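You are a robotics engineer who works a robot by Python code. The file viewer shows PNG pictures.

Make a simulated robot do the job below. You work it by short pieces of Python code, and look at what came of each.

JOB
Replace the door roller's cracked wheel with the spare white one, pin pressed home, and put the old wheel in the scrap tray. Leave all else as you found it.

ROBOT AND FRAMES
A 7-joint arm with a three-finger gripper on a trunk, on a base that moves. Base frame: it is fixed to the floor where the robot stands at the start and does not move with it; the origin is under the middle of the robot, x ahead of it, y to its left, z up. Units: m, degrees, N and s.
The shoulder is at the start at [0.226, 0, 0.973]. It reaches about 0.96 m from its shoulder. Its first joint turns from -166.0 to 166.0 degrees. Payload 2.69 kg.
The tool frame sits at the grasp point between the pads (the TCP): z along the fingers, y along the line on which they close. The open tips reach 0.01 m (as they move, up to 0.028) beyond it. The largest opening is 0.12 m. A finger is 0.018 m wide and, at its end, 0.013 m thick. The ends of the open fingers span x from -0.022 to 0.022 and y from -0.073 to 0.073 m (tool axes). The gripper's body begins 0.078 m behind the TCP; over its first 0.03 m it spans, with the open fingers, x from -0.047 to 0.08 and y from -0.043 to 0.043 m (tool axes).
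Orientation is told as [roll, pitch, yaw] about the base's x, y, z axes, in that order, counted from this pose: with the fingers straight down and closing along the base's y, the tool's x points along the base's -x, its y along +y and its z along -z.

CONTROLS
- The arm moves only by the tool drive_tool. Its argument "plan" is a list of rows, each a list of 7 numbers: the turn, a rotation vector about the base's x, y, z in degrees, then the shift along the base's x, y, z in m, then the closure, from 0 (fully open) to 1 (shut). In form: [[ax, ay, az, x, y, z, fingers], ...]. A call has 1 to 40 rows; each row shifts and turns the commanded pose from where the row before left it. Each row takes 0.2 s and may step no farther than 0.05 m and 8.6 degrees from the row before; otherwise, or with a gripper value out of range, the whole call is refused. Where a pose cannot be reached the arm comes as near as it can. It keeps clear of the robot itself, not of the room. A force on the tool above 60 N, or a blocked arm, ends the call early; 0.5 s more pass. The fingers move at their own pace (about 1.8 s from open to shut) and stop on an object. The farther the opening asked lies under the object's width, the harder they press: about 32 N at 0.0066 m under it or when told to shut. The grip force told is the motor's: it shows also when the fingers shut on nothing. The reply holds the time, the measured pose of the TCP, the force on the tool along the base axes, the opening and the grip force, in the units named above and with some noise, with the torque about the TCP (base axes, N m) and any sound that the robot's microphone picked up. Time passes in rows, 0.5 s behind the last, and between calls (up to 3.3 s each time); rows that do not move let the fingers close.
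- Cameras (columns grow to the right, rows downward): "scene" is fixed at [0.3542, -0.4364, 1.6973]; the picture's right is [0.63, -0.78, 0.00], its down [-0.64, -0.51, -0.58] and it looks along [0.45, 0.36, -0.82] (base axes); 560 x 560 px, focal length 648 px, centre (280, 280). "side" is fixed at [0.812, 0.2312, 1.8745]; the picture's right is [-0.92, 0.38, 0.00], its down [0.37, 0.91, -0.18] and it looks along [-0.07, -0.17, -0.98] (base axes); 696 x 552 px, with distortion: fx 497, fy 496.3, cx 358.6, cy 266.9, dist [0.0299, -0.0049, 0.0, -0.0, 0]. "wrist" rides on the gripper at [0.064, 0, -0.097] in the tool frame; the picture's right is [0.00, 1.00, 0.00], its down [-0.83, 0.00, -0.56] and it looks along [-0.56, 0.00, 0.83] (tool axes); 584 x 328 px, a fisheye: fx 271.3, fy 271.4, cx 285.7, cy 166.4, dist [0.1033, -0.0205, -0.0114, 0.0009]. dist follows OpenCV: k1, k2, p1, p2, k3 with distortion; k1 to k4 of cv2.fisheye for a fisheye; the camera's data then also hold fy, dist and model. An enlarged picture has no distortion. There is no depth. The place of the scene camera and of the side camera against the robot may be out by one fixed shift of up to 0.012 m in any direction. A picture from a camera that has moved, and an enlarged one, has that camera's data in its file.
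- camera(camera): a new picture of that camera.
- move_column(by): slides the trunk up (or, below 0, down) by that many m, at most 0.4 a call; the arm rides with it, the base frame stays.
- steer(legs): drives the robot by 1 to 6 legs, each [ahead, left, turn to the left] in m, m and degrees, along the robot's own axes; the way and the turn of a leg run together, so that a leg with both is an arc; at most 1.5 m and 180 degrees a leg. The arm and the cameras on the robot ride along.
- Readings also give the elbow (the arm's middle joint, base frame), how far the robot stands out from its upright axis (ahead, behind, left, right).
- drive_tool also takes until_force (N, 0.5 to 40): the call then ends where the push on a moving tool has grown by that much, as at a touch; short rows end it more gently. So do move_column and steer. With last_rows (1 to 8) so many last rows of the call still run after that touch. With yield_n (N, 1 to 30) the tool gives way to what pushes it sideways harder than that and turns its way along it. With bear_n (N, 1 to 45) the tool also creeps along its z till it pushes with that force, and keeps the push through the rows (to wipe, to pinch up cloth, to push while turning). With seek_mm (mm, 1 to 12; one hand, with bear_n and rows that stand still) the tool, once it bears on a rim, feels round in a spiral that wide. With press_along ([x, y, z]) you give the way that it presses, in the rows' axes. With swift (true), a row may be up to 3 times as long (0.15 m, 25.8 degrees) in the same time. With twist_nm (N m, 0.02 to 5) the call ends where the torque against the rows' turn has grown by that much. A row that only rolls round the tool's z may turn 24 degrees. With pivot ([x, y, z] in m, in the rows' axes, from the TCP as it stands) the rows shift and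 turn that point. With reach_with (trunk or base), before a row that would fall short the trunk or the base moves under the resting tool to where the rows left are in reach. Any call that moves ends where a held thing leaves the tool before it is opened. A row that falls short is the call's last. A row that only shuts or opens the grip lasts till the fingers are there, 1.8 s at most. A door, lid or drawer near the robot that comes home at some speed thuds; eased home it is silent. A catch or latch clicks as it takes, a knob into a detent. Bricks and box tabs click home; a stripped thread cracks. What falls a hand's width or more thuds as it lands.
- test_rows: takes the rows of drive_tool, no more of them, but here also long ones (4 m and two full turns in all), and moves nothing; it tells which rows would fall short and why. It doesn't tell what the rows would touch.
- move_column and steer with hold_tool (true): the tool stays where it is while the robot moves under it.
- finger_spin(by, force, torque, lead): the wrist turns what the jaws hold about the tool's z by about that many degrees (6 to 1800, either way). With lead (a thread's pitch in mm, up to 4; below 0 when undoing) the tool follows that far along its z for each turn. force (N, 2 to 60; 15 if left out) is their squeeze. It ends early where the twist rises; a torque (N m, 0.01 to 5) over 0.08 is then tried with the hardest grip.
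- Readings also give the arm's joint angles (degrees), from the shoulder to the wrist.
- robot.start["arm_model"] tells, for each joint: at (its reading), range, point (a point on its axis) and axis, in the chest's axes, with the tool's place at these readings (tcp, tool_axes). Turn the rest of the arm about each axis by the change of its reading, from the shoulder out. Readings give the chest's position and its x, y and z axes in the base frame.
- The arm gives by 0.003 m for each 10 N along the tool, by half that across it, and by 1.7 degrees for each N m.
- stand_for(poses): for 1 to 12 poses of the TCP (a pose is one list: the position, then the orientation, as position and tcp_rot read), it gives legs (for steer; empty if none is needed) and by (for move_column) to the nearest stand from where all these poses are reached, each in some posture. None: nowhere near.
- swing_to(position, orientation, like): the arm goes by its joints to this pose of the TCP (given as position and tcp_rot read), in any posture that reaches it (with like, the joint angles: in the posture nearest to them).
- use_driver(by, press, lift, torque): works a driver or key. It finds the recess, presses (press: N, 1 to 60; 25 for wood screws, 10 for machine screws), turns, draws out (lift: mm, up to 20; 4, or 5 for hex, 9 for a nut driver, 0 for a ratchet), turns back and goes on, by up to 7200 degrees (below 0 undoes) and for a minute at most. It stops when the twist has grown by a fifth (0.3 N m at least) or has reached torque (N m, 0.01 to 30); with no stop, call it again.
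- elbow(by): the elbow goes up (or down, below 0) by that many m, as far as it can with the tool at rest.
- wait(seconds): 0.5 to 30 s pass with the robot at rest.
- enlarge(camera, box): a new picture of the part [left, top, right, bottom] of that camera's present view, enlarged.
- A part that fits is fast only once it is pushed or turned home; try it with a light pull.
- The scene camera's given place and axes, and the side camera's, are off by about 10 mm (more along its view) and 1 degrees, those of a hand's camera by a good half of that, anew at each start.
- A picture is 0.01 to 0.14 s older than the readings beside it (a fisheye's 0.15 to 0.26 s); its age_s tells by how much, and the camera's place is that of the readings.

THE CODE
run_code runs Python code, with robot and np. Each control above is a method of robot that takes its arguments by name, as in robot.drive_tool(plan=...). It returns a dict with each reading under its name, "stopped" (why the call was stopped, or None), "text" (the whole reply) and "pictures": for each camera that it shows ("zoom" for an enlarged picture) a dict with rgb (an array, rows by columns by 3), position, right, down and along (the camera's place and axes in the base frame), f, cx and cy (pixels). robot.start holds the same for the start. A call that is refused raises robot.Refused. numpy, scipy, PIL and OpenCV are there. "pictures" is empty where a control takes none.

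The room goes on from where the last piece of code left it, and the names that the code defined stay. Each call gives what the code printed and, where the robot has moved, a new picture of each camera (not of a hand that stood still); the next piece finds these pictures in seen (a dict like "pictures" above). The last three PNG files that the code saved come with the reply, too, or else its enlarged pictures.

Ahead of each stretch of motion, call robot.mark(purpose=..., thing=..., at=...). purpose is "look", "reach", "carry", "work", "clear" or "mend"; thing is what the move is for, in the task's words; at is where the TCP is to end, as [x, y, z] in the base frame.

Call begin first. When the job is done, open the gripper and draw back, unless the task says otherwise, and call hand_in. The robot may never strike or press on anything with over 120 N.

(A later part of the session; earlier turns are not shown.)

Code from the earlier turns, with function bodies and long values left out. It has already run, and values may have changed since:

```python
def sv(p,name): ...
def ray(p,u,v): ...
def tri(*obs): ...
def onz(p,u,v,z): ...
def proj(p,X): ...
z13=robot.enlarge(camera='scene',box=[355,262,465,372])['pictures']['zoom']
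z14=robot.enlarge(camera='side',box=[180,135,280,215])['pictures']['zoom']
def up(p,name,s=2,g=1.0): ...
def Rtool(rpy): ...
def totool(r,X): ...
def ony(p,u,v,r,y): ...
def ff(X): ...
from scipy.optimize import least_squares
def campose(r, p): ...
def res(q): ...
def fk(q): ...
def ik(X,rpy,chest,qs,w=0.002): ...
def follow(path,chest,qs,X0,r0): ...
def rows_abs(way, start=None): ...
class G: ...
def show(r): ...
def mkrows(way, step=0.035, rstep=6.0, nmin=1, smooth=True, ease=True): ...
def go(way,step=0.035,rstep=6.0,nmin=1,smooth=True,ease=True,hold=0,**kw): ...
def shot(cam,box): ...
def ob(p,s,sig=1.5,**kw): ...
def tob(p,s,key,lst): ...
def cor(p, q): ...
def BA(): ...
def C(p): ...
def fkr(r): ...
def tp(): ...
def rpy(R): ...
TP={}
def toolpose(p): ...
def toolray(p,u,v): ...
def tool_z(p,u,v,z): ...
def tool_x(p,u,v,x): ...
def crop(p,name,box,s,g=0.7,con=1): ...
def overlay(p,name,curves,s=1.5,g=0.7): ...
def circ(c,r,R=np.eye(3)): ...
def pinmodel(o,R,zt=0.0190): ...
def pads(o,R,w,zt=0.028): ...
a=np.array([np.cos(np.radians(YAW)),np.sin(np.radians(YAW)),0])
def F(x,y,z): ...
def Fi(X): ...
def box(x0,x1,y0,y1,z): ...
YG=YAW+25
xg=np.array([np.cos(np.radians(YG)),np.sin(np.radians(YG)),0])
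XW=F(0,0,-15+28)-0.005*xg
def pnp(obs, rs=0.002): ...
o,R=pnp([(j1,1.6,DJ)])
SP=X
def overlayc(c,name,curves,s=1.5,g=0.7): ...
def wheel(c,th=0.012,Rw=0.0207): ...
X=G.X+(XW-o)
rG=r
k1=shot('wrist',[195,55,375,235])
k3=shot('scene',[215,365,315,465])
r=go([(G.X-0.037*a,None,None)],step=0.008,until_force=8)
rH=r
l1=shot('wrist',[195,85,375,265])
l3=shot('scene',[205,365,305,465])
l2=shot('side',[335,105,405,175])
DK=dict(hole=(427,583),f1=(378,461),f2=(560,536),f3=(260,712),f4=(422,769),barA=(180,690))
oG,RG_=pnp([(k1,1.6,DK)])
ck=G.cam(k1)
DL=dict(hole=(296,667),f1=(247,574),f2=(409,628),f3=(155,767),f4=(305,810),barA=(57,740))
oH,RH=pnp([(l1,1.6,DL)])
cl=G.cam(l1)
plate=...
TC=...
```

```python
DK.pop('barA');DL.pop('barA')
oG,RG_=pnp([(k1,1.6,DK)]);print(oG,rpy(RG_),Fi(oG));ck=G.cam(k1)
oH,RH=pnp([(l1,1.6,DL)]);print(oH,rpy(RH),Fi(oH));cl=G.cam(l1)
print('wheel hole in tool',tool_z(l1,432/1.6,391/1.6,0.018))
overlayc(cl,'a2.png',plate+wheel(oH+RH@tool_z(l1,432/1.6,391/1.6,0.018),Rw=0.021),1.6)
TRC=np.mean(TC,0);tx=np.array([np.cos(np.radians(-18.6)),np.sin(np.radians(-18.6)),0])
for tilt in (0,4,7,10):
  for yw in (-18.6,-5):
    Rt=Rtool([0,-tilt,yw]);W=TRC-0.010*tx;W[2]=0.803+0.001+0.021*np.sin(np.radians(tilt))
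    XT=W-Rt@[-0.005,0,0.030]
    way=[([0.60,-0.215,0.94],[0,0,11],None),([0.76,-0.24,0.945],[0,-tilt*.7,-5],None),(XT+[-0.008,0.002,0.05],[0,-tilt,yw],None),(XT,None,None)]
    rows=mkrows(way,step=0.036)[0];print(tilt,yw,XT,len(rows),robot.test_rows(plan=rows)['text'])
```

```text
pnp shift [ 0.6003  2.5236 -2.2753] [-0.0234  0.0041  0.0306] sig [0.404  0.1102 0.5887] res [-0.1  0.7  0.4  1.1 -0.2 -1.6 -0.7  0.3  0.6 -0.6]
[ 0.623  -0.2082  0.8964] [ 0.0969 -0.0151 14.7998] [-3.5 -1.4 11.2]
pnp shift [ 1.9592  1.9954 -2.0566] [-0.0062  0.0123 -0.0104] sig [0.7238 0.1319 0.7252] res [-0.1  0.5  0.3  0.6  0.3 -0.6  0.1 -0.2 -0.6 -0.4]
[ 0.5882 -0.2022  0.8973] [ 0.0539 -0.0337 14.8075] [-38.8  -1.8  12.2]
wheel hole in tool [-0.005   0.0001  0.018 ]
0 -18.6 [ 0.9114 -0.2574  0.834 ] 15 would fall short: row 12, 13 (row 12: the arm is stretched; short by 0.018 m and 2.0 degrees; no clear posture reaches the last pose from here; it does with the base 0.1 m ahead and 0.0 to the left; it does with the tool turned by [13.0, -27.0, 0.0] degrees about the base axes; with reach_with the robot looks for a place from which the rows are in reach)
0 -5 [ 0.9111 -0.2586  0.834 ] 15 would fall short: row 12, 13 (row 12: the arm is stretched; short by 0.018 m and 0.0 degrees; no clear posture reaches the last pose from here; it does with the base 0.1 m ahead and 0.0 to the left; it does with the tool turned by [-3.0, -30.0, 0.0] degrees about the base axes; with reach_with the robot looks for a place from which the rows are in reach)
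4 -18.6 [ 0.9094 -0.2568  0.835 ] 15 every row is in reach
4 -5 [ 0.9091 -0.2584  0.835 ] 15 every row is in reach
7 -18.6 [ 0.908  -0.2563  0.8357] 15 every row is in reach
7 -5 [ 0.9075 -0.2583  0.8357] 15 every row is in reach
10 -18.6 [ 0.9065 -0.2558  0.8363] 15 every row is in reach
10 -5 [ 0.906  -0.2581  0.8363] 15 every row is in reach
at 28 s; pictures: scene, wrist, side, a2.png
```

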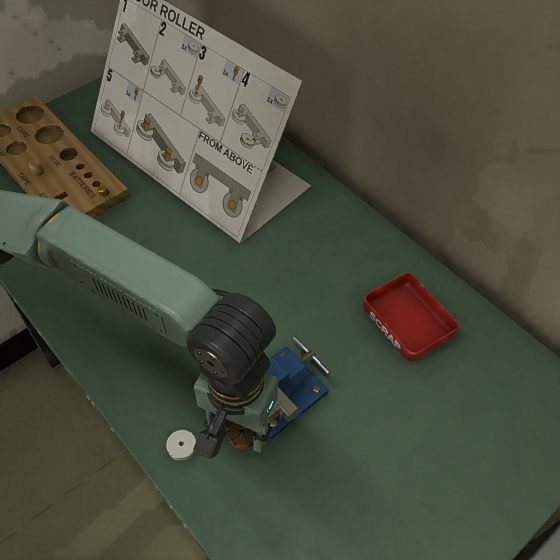

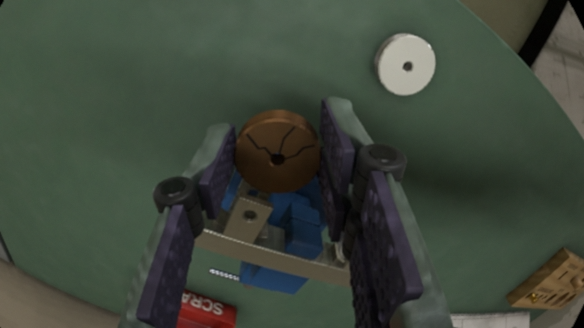

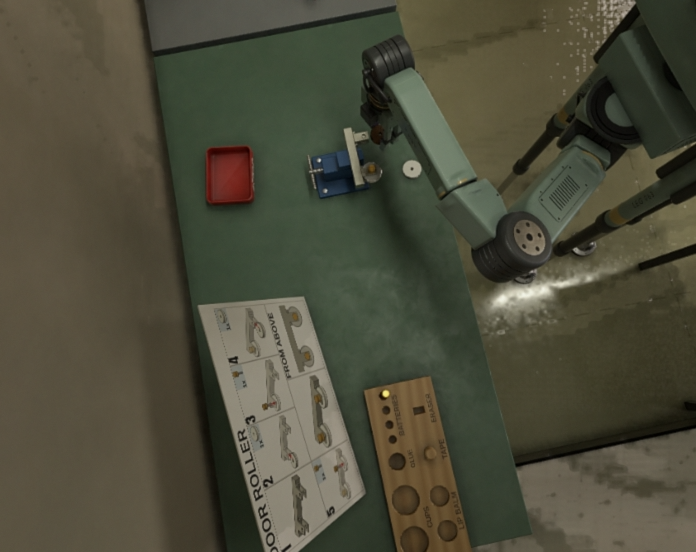

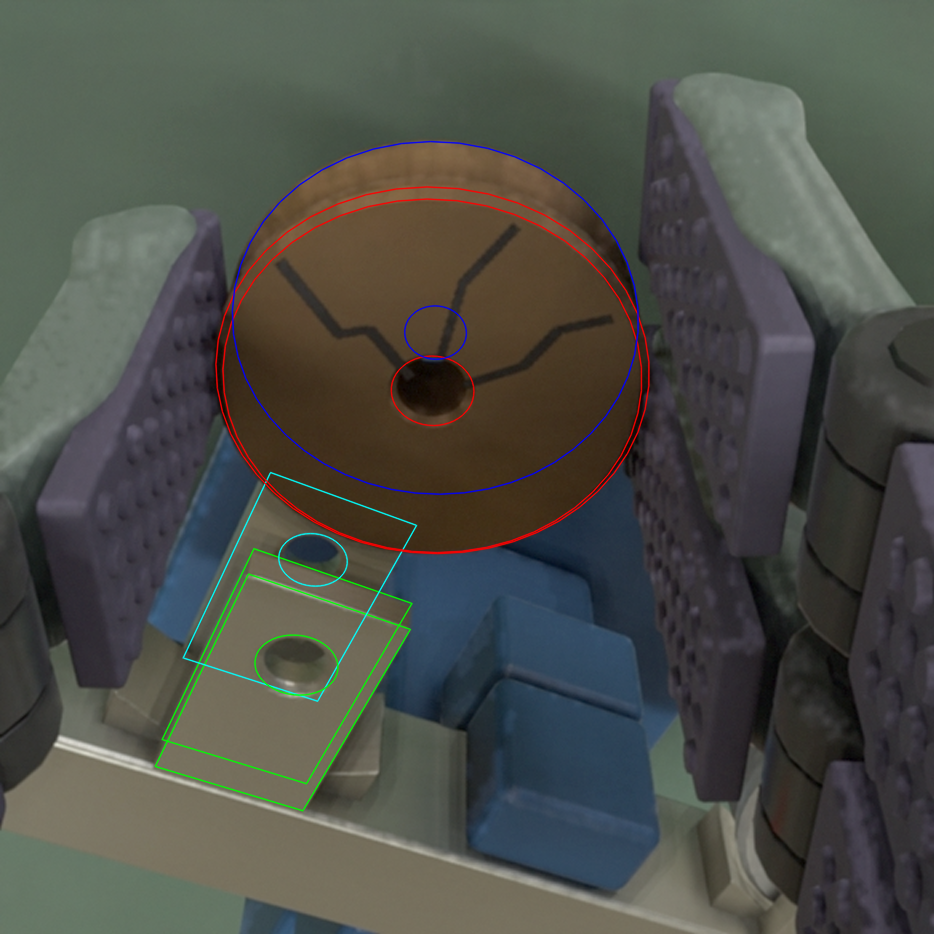

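```python
tilt=9;yw=-17;Rt=Rtool([0,-tilt,yw]);W=TRC-0.001*tx;W[2]=0.803+0.021*np.sin(np.radians(tilt))
XT=W-Rt@[-0.005,0,0.030]
way=[(G.X+[0,-0.002,0.03],[0,0,13],None),([0.665,-0.225,0.952],[0,-3,4],None),([0.81,-0.247,0.93],[0,-8,-10],None),(XT+[-0.004,0.001,0.036],[0,-tilt,yw],None)]
rows=mkrows(way+[(XT,None,None)],step=0.036)[0];t=robot.test_rows(plan=rows)['text'];print(XT,len(rows),t)
print(np.round(G.X+np.cumsum(np.array(mkrows(way,step=0.036)[0])[:,3:6],0),3))
if t.startswith('every'):
    robot.mark(purpose='carry',thing='old wheel to the scrap tray',at=list(map(float,XT)))
    r=go(way,step=0.036,hold=1)
    m1=shot('wrist',[165,20,405,260]);m3=shot('scene',[350,250,470,370])
    up(m1,'a1.png',1.6,0.7);up(m3,'a3.png',1.5,0.7)
```

```text
[ 0.9154 -0.2591  0.8351] 15 every row is in reach
[[ 0.586 -0.203  0.913]
 [ 0.587 -0.205  0.932]
 [ 0.61  -0.212  0.944]
 [ 0.647 -0.221  0.951]
 [ 0.679 -0.228  0.952]
 [ 0.709 -0.233  0.949]
 [ 0.74  -0.238  0.945]
 [ 0.77  -0.242  0.939]
 [ 0.8   -0.246  0.933]
 [ 0.828 -0.249  0.924]
 [ 0.855 -0.252  0.911]
 [ 0.881 -0.255  0.894]
 [ 0.901 -0.257  0.879]
 [ 0.911 -0.258  0.871]]
{'stopped': None, 'time': 31.6, 'position': [0.9114, -0.2576, 0.8704], 'tcp_rot': [0.1, -8.9, -17.0], 'ft_force': [0.3, 0.4, -0.9], 'ft_torque': [-0.03, -0.04, -0.04], 'width': 0.0417, 'gripper_force': 18.4, 'joint angles': [3.0, 101.2, 89.9, 35.1, 87.0, 91.0, 158.6], 'elbow': [0.5764, -0.0552, 1.0403], 'chest position': [0.1256, -0.0, 0.9719]}
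cmd [ 0.9114 -0.2581  0.8711]
at 32 s; pictures: scene, wrist, side, a1.png, a3.png
```

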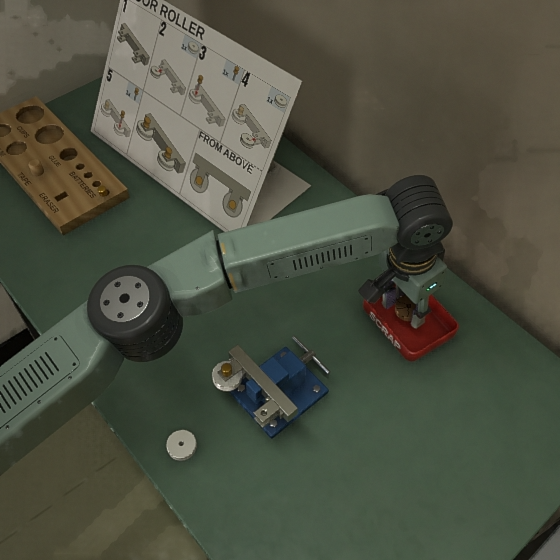

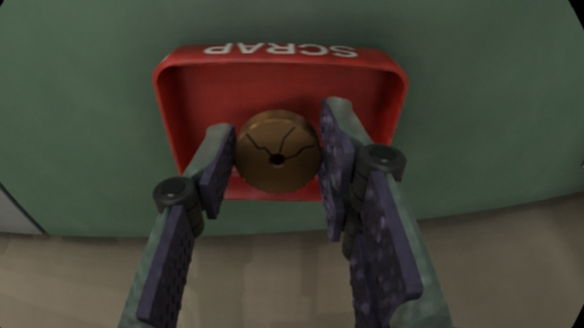

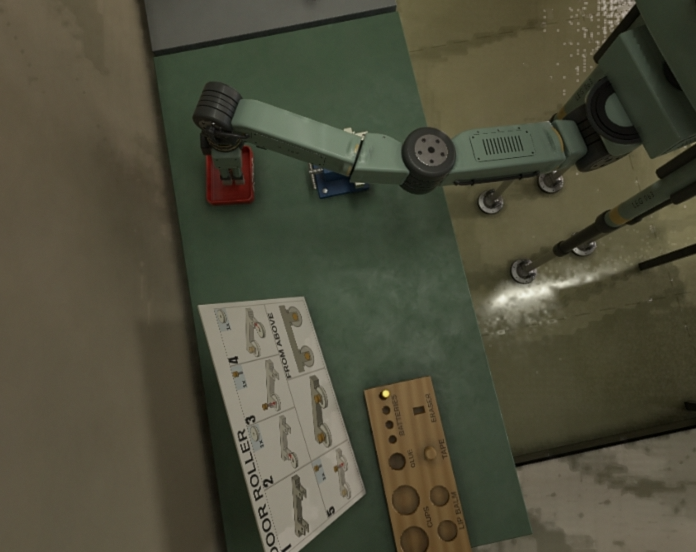

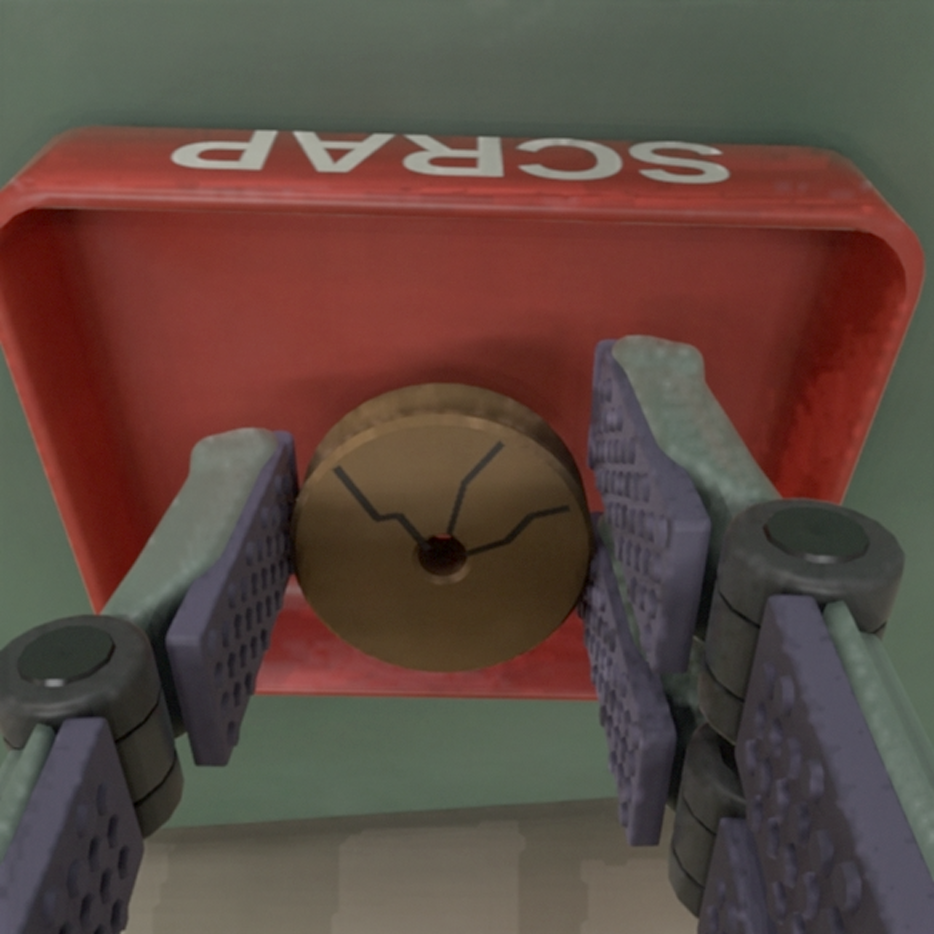

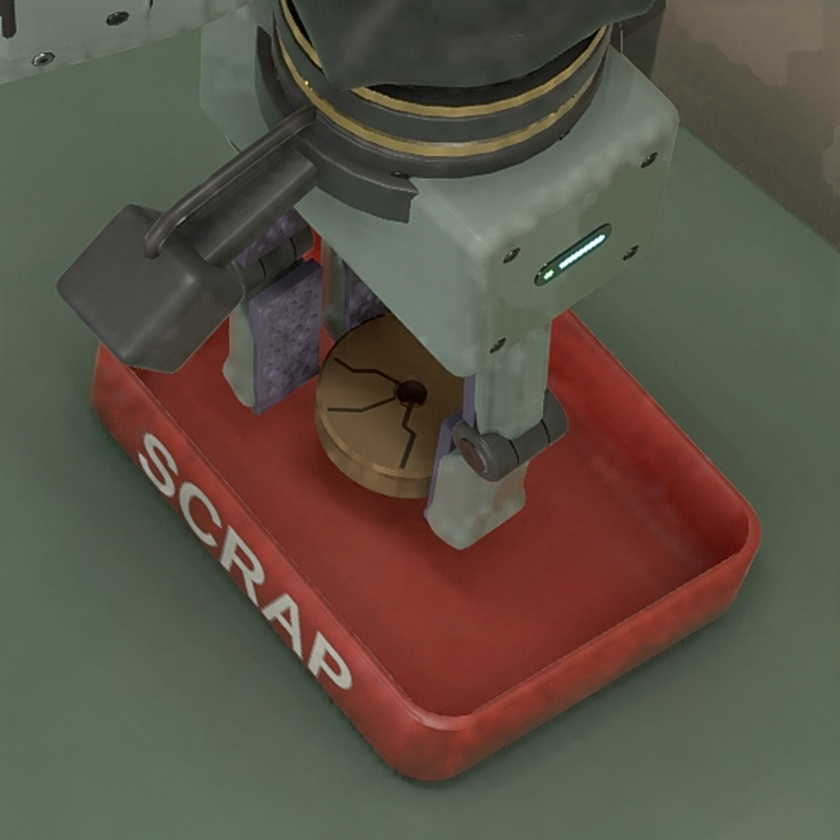

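```python
o,R=toolpose(m1)
print([np.round((onz(C(m1),u/1.6,v/1.6,0.828)-o)@np.stack([tx,[-tx[1],tx[0],0]],1),4) for u,v in [(440,214),(440,692),(30,380),(880,370)]])
r=go([(XT+[0,0,0.004],None,None),(XT-[0,0,0.004],None,None)],step=0.006,until_force=3)
m1=shot('wrist',[165,20,405,260]);m3=shot('scene',[350,250,470,370])
up(m1,'a1.png',1.6,0.7);up(m3,'a3.png',1.5,0.7)
```

```text
[array([-0.0297, -0.0008]), array([ 0.067 , -0.0004]), array([-0.0032, -0.0619]), array([-0.0083,  0.0644])]
{'stopped': "stopped in row 9: the force on the tool changed by as much as was asked; the commanded pose now lies on the row's line, as far along as the tool got", 'time': 34.2, 'position': [0.9144, -0.2604, 0.8367], 'tcp_rot': [0.0, -8.9, -17.0], 'ft_force': [-0.2, 0.3, 0.5], 'ft_torque': [0.0, 0.03, -0.01], 'width': 0.0417, 'gripper_force': 18.0, 'joint angles': [2.5, 98.5, 90.8, 36.3, 87.7, 88.2, 157.9], 'elbow': [0.5803, -0.0508, 1.0212], 'chest position': [0.1256, -0.0001, 0.9719]}
cmd [ 0.9144 -0.2604  0.8367]
at 34 s; pictures: scene, wrist, side, a1.png, a3.png
```

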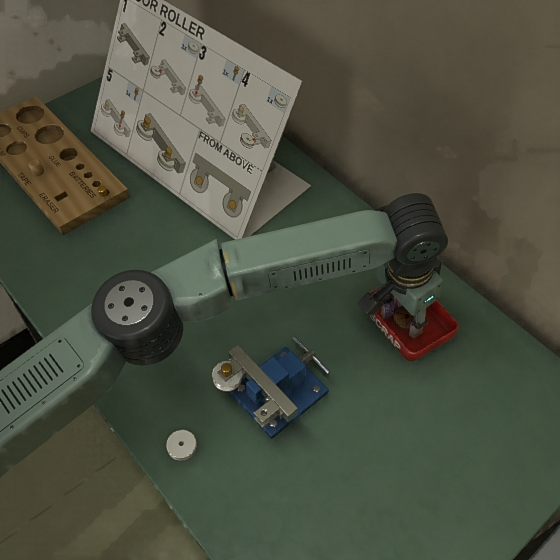

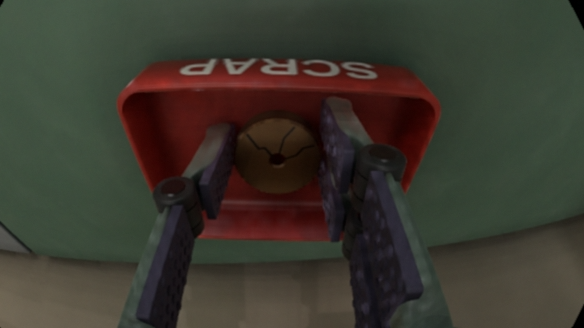

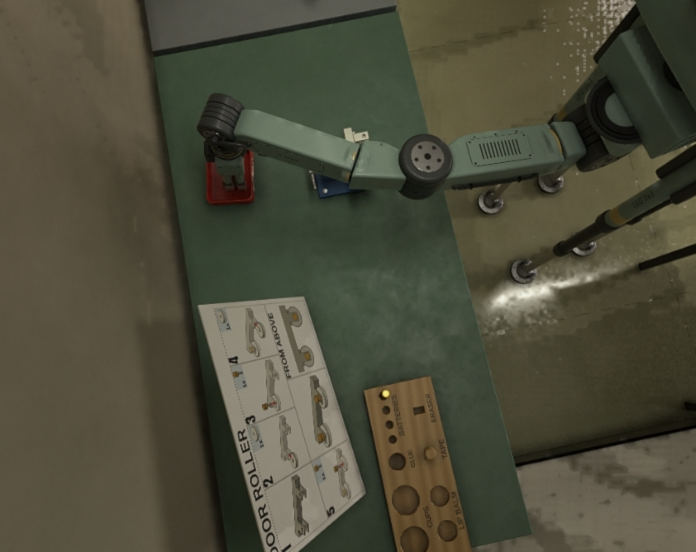

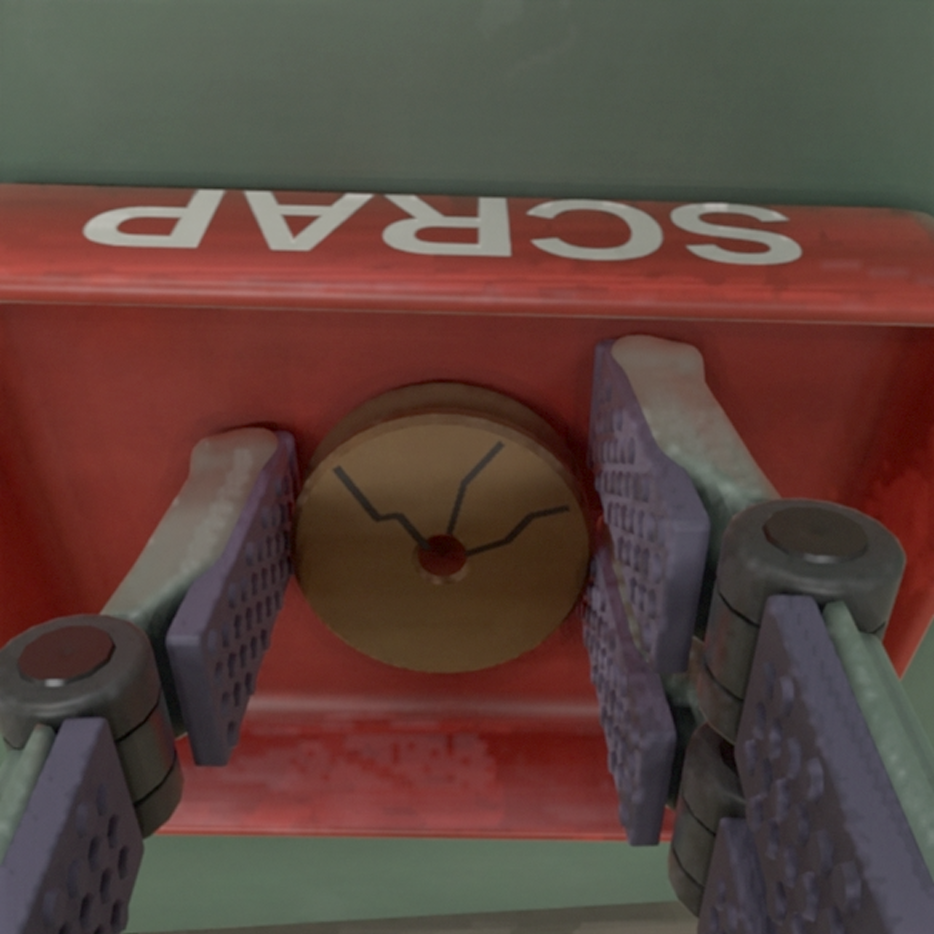

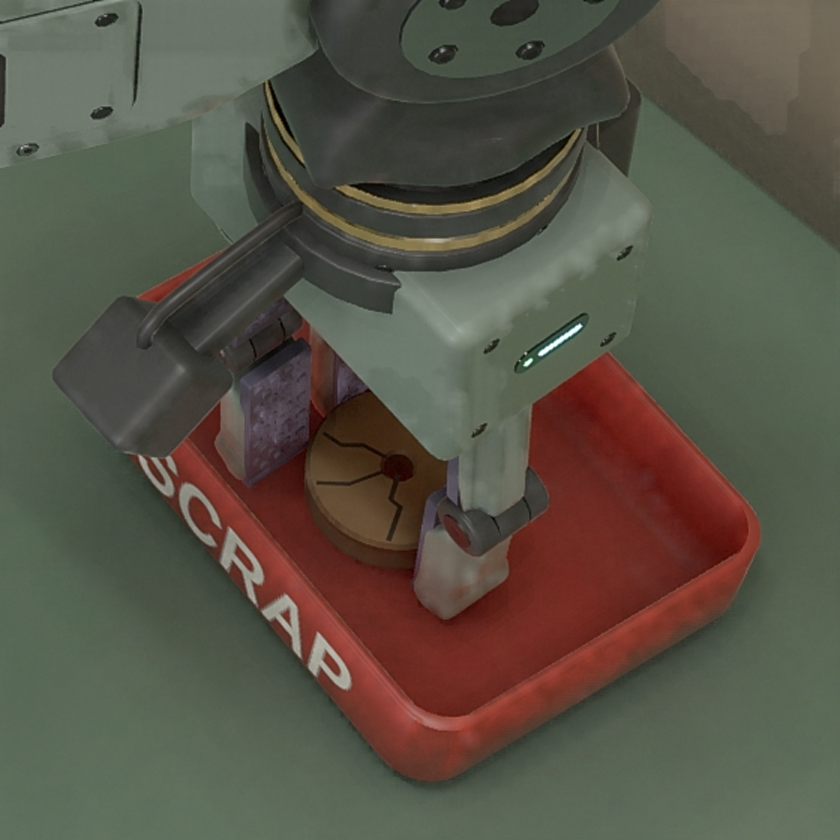

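```python
XS=SP-0.005*xg+[0,0,0.018]
robot.mark(purpose='clear',thing='old wheel',at=list(map(float,G.X)))
r=robot.drive_tool(plan=[[0,0,0,0,0,0,0.575]]);G.c=0.575;G.r=r;show(r)
way=[(G.X+[-0.003,0.001,0.04],None,None),([0.81,-0.225,0.935],[0,-7,-9],None),([0.64,-0.16,0.955],[0,-1,8],None),([0.552,-0.13,0.925],[0,0,YG],None),(XS+[0,0,0.024],[0,0,YG],None)]
rows=mkrows(way+[(XS,None,None)],step=0.036)[0];t=robot.test_rows(plan=rows)['text'];print(XS,len(rows),t)
print(np.round(G.X+np.cumsum(np.array(mkrows(way,step=0.036)[0])[:,3:6],0),3))
if t.startswith('every'):
    robot.mark(purpose='reach',thing='spare white wheel',at=list(map(float,XS)))
    r=go(way,step=0.036,hold=2);rI=r
    n1=shot('wrist',[195,55,375,235]);n3=shot('scene',[130,390,230,490]);n2=shot('scene',[360,265,465,370])
    TP[rI['time']]=toolpose(n1)
    up(n1,'a1.png',1.6,0.9);up(n3,'a3.png',1.5,0.7);up(n2,'a2.png',1,0.7)
    print(fkr(r),toolpose(n1)[0],rpy(toolpose(n1)[1]))
```

```text
{'stopped': None, 'time': 34.7, 'position': [0.9144, -0.2602, 0.8366], 'tcp_rot': [0.0, -8.9, -17.0], 'ft_force': [0.1, -0.3, 0.0], 'ft_torque': [-0.01, 0.0, 0.01], 'width': 0.0509, 'gripper_force': 0.1, 'joint angles': [2.5, 98.5, 90.8, 36.3, 87.7, 88.2, 157.9], 'elbow': [0.5803, -0.0508, 1.0212], 'chest position': [0.1257, -0.0001, 0.9719]}
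[ 0.5364 -0.1268  0.8295] 19 every row is in reach
[[ 0.914 -0.26   0.851]
 [ 0.912 -0.259  0.875]
 [ 0.899 -0.255  0.896]
 [ 0.873 -0.246  0.913]
 [ 0.839 -0.235  0.927]
 [ 0.809 -0.224  0.935]
 [ 0.78  -0.214  0.941]
 [ 0.751 -0.203  0.946]
 [ 0.722 -0.191  0.95 ]
 [ 0.692 -0.179  0.953]
 [ 0.662 -0.168  0.955]
 [ 0.633 -0.158  0.955]
 [ 0.6   -0.146  0.949]
 [ 0.569 -0.135  0.938]
 [ 0.551 -0.13   0.923]
 [ 0.541 -0.128  0.898]
 [ 0.537 -0.127  0.869]
 [ 0.536 -0.127  0.853]]
{'stopped': None, 'time': 39.1, 'position': [0.5397, -0.1254, 0.8523], 'tcp_rot': [0.1, 0.0, 14.5], 'ft_force': [-0.1, 0.6, 0.4], 'ft_torque': [-0.05, -0.01, 0.01], 'width': 0.0509, 'gripper_force': 0.0, 'joint angles': [-47.7, 106.6, 76.1, 131.8, 68.5, 89.0, 79.5], 'elbow': [0.4795, 0.2317, 1.0851], 'chest position': [0.1257, -0.0001, 0.9719]}
cmd [ 0.5364 -0.1268  0.8535]
(array([ 0.5398, -0.1263,  0.8537]), array([ 0.0747, -0.0156, 14.5638])) [ 0.5395 -0.1268  0.8538] [ 0.268  -0.1134 14.6074]
at 39 s; pictures: scene, wrist, side, a1.png, a3.png, a2.png
```

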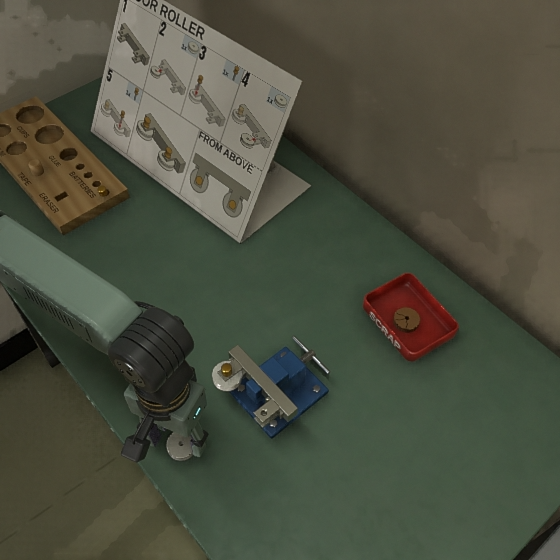

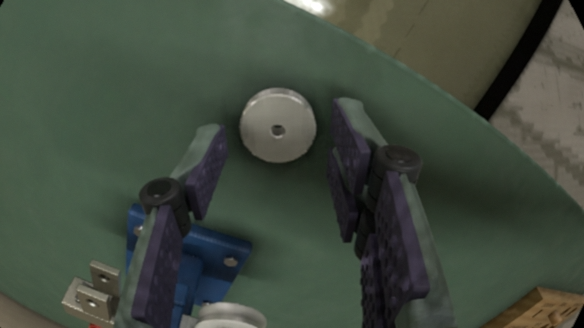

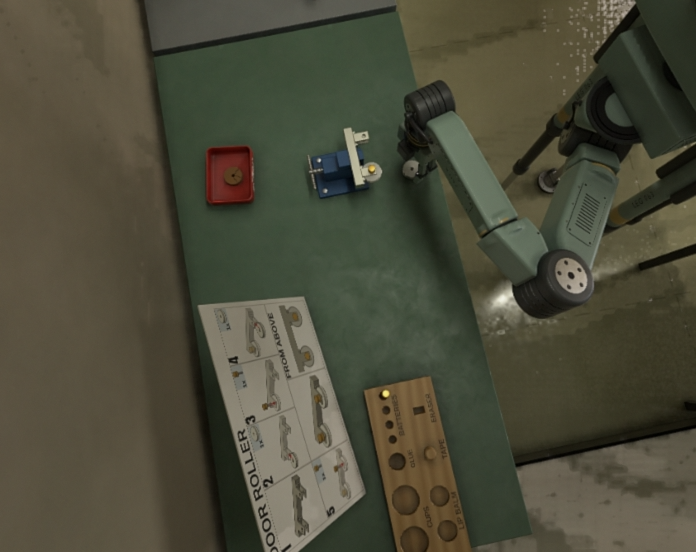

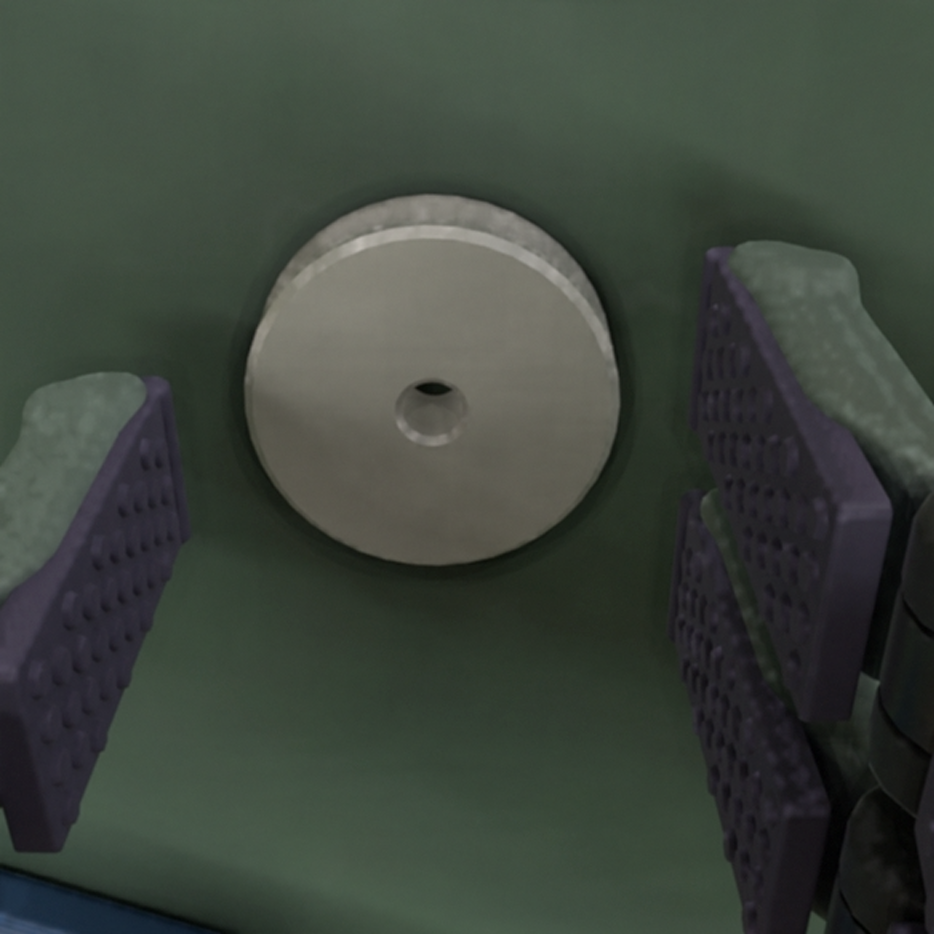

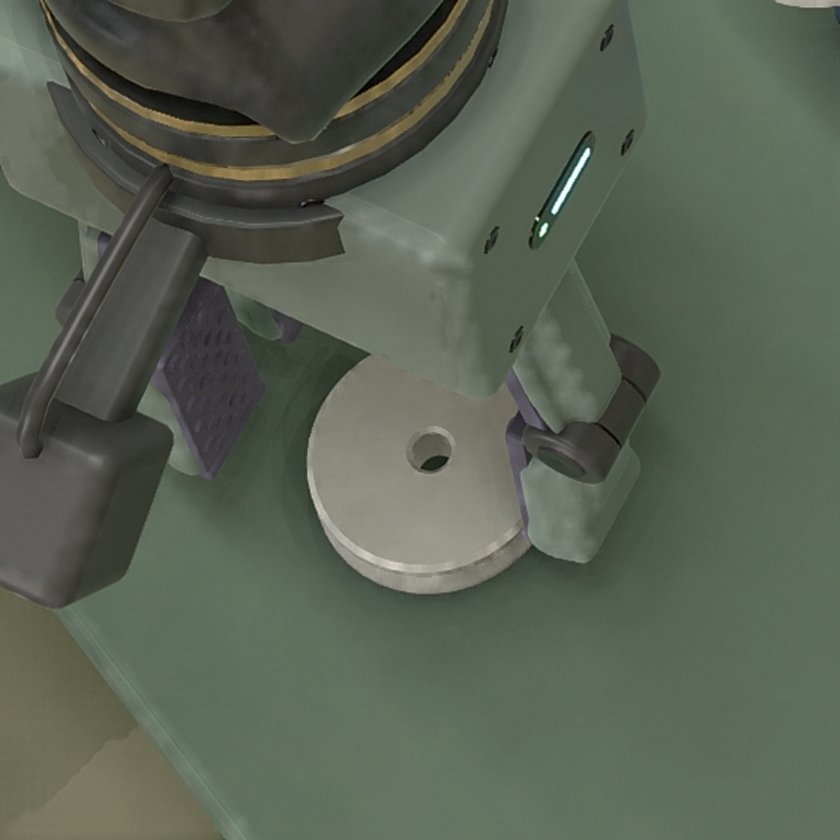

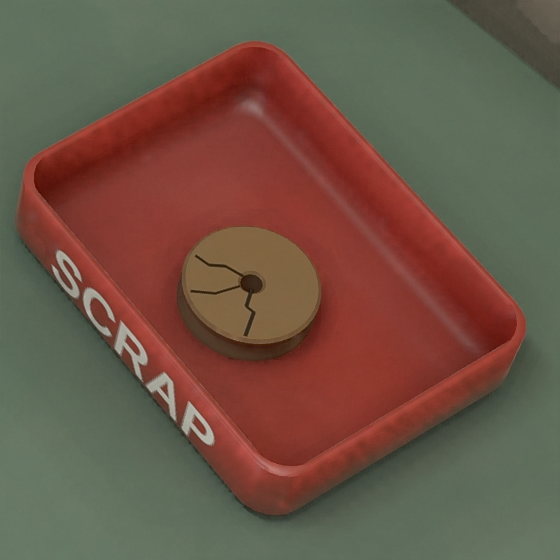

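```python
from scipy.ndimage import map_coordinates, gaussian_filter
def toolcam(p):
    o,R=toolpose(p);c=C(p);d=dict(c);d.update(position=R.T@(c['position']-o),right=R.T@c['right'],down=R.T@c['down'],along=R.T@c['along']);return d
def edgepts(p,c3,Rw,dz,angs,chan,w=7):
    tc=toolcam(p);im=gaussian_filter(chan(p['rgb'].astype(float)),0.8);out=[]
    cc=proj(tc,np.array(c3)+[0,0,dz])[0]
    for t in np.radians(angs):
        q=proj(tc,np.array(c3)+[Rw*np.cos(t),Rw*np.sin(t),dz])[0];n=(q-cc)/np.linalg.norm(q-cc)
        s=np.arange(-w,w,0.1);v=map_coordinates(im,[q[1]+s*n[1],q[0]+s*n[0]],order=3);g=-np.gradient(v);k=np.argmax(g)
        out.append((q+s[k]*n,dz,t))
    return out
def fitwheel(p,c3,chan,Rw=0.021,back=range(115,246,5),front=range(-55,56,5),tilt=False):
    tc=toolcam(p);c3=np.array(c3,float)
    for it in range(2):
        E=edgepts(p,c3,Rw,0.0008,list(back),chan,7-3*it)+edgepts(p,c3,Rw,0.0112,list(front),chan,7-3*it)
        def f(x):
            o=[]
            for uv,dz,t in E:
                oo,d=ray(tc,*uv);X=oo+d*(x[2]+dz-oo[2])/d[2];o.append((np.hypot(*(X[:2]-x[:2]))-Rw)*1000)
            return o
        s=least_squares(f,c3,x_scale=0.001,loss='soft_l1',f_scale=0.05);c3=s.x
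    print('wheel in tool',c3*1000,'rms',np.median(np.abs(s.fun)),np.max(np.abs(s.fun)));return c3
cw=fitwheel(n1,tool_z(n1,432/1.6,412/1.6,0.042),lambda im:im[...,0]-0.5*im[...,1])
co=fitwheel(l1,[-0.005,0,0.018],lambda im:im[...,0]-im[...,2],back=list(range(125,175,5))+list(range(215,240,5)))
print(tool_z(n1,432/1.6,412/1.6,cw[2]),tool_z(l1,432/1.6,391/1.6,co[2]))
```

```text
wheel in tool [-1.9557 -0.7035 42.7725] rms 0.0216323347320118 0.059355755727720505
wheel in tool [-4.8305 -0.0764 17.9499] rms 0.024464619772398416 0.6975496265099884
[-0.002  -0.0006  0.0428] [-0.0049  0.0001  0.0179]
at 39 s; pictures: none, as the robot has not moved
```

```python
o,R=toolpose(n1);X=G.X+R@(cw-np.array([-0.0049,0,0.0181]))
r=go([(X,None,None)],step=0.008,until_force=5)
if not r['stopped']:
    G.X=X
    r=robot.drive_tool(plan=[[0,0,0,0,0,0,0.70],[0,0,0,0,0,0,0.70],[0,0,0,0,0,0,0.70]]);G.c=0.70;G.r=r;show(r)
rJ=r
p1=shot('wrist',[195,85,375,265]);TP[rJ['time']]=toolpose(p1)
up(p1,'a1.png',1.6,0.9)
cs=fitwheel(p1,[-0.005,0,0.018],lambda im:im[...,0]-0.5*im[...,1],back=range(125,236,5))
print(fkr(r),toolpose(p1)[0],rpy(toolpose(p1)[1]))
```

```text
{'stopped': None, 'time': 40.6, 'position': [0.5367, -0.1281, 0.8279], 'tcp_rot': [0.1, 0.0, 14.5], 'ft_force': [-0.2, -0.2, 1.0], 'ft_torque': [-0.02, -0.01, -0.01], 'width': 0.0509, 'gripper_force': 0.0, 'joint angles': [-47.2, 105.3, 79.6, 133.7, 71.8, 86.9, 78.1], 'elbow': [0.4852, 0.2302, 1.0692], 'chest position': [0.1257, -0.0001, 0.9719]}
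cmd [ 0.5367 -0.1281  0.8279]
{'stopped': None, 'time': 41.7, 'position': [0.5352, -0.1276, 0.8289], 'tcp_rot': [0.0, 0.0, 14.8], 'ft_force': [0.4, -0.1, 1.8], 'ft_torque': [-0.02, 0.02, 0.01], 'width': 0.0416, 'gripper_force': 18.8, 'joint angles': [-47.5, 105.2, 79.4, 133.9, 71.8, 86.8, 77.9], 'elbow': [0.4836, 0.2315, 1.0725], 'chest position': [0.1256, -0.0001, 0.9719]}
wheel in tool [-6.3709 -0.1684 18.4941] rms 0.020589810501516273 0.07998182175807458
(array([ 0.5351, -0.1272,  0.8288]), array([-0.1112,  0.0129, 14.7734])) [ 0.5348 -0.1271  0.8285] [ 0.0847 -0.1452 14.8652]
at 42 s; pictures: scene, wrist, side, a1.png
```

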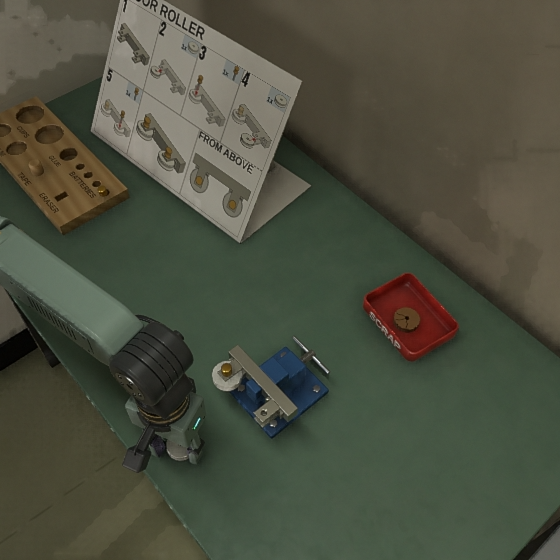

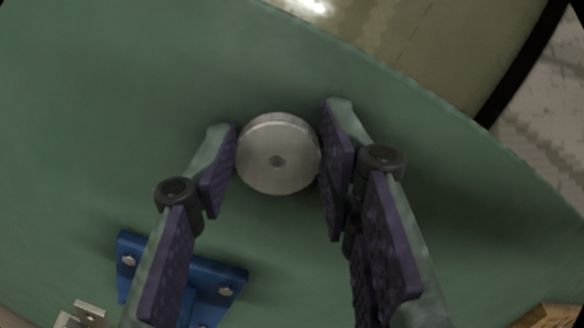

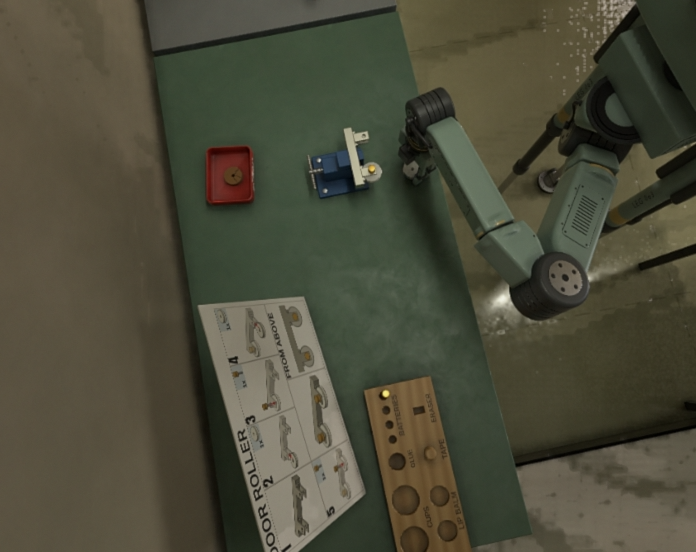

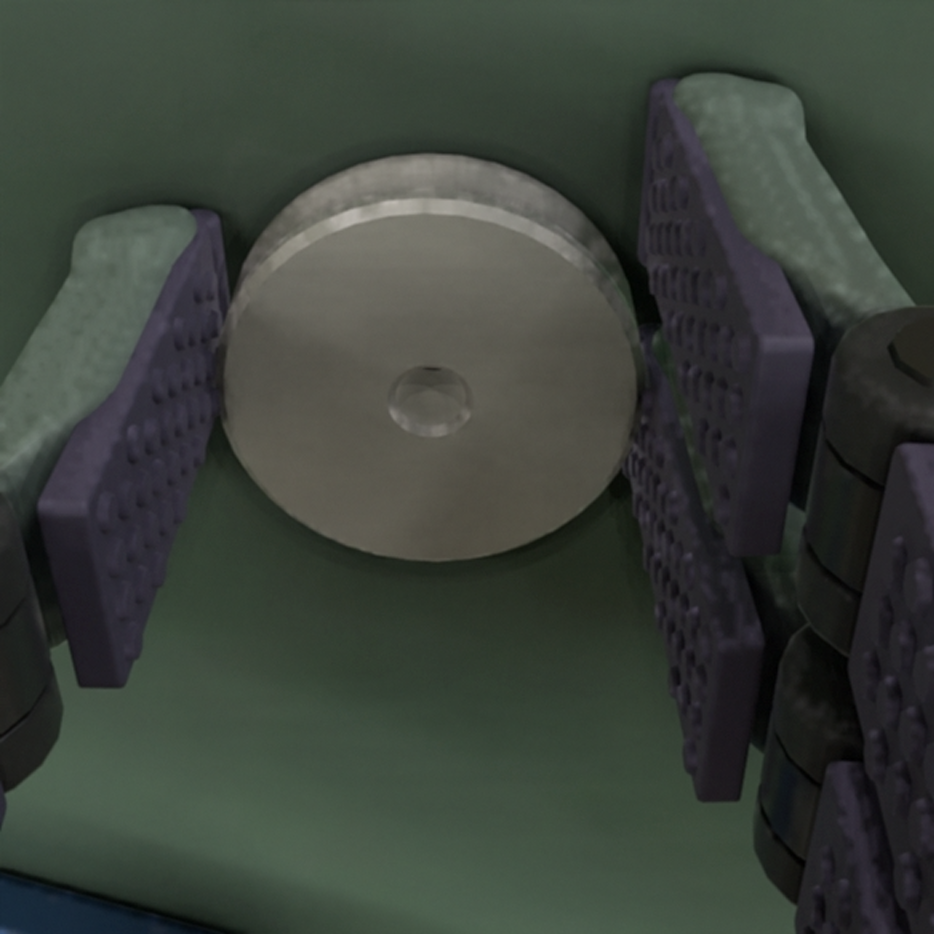

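```python
G.X=np.array(rJ['position'])
XP=np.array(rH['position'])+[0,0,0.001]-0.0015*xg+0.001*a
way=[(G.X+[0.001,-0.004,0.03],[0,0,YG],None),([0.556,-0.18,0.895],[0,0,YG],None),(XP,[0,0,YG],None)]
robot.mark(purpose='carry',thing='spare white wheel into the fork',at=list(map(float,XP+0.036*a)))
r=go(way,step=0.025,hold=3);rK=r
q1=shot('wrist',[195,85,375,265]);q3=shot('scene',[205,365,305,465]);q2=shot('side',[335,105,405,175])
TP[rK['time']]=toolpose(q1)
up(q1,'a1.png',1.6,0.7);up(q3,'a3.png',1.5,0.7);up(q2,'a2.png',1.3,0.7)
print(fkr(r),toolpose(q1)[0],rpy(toolpose(q1)[1]))
cs=fitwheel(q1,cs,lambda im:im[...,0],back=list(range(125,170,5))+list(range(215,240,5)))
```

```text
{'stopped': None, 'time': 43.8, 'position': [0.5839, -0.2027, 0.8977], 'tcp_rot': [0.0, 0.0, 14.8], 'ft_force': [0.4, 0.2, 0.8], 'ft_torque': [-0.01, 0.01, 0.01], 'width': 0.0416, 'gripper_force': 18.8, 'joint angles': [-33.1, 110.7, 77.1, 115.8, 65.8, 92.0, 79.6], 'elbow': [0.5243, 0.1501, 1.1056], 'chest position': [0.1257, -0.0001, 0.9719]}
cmd [ 0.5858 -0.2029  0.8995]
(array([ 0.5845, -0.202 ,  0.8979]), array([ 0.0446,  0.0254, 14.9103])) [ 0.5851 -0.2024  0.8977] [ 0.0537 -0.124  14.8482]
wheel in tool [-6.3301 -0.1816 18.4304] rms 0.0232560381159784 0.7598879444335842
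at 44 s; pictures: scene, wrist, side, a1.png, a3.png, a2.png
```

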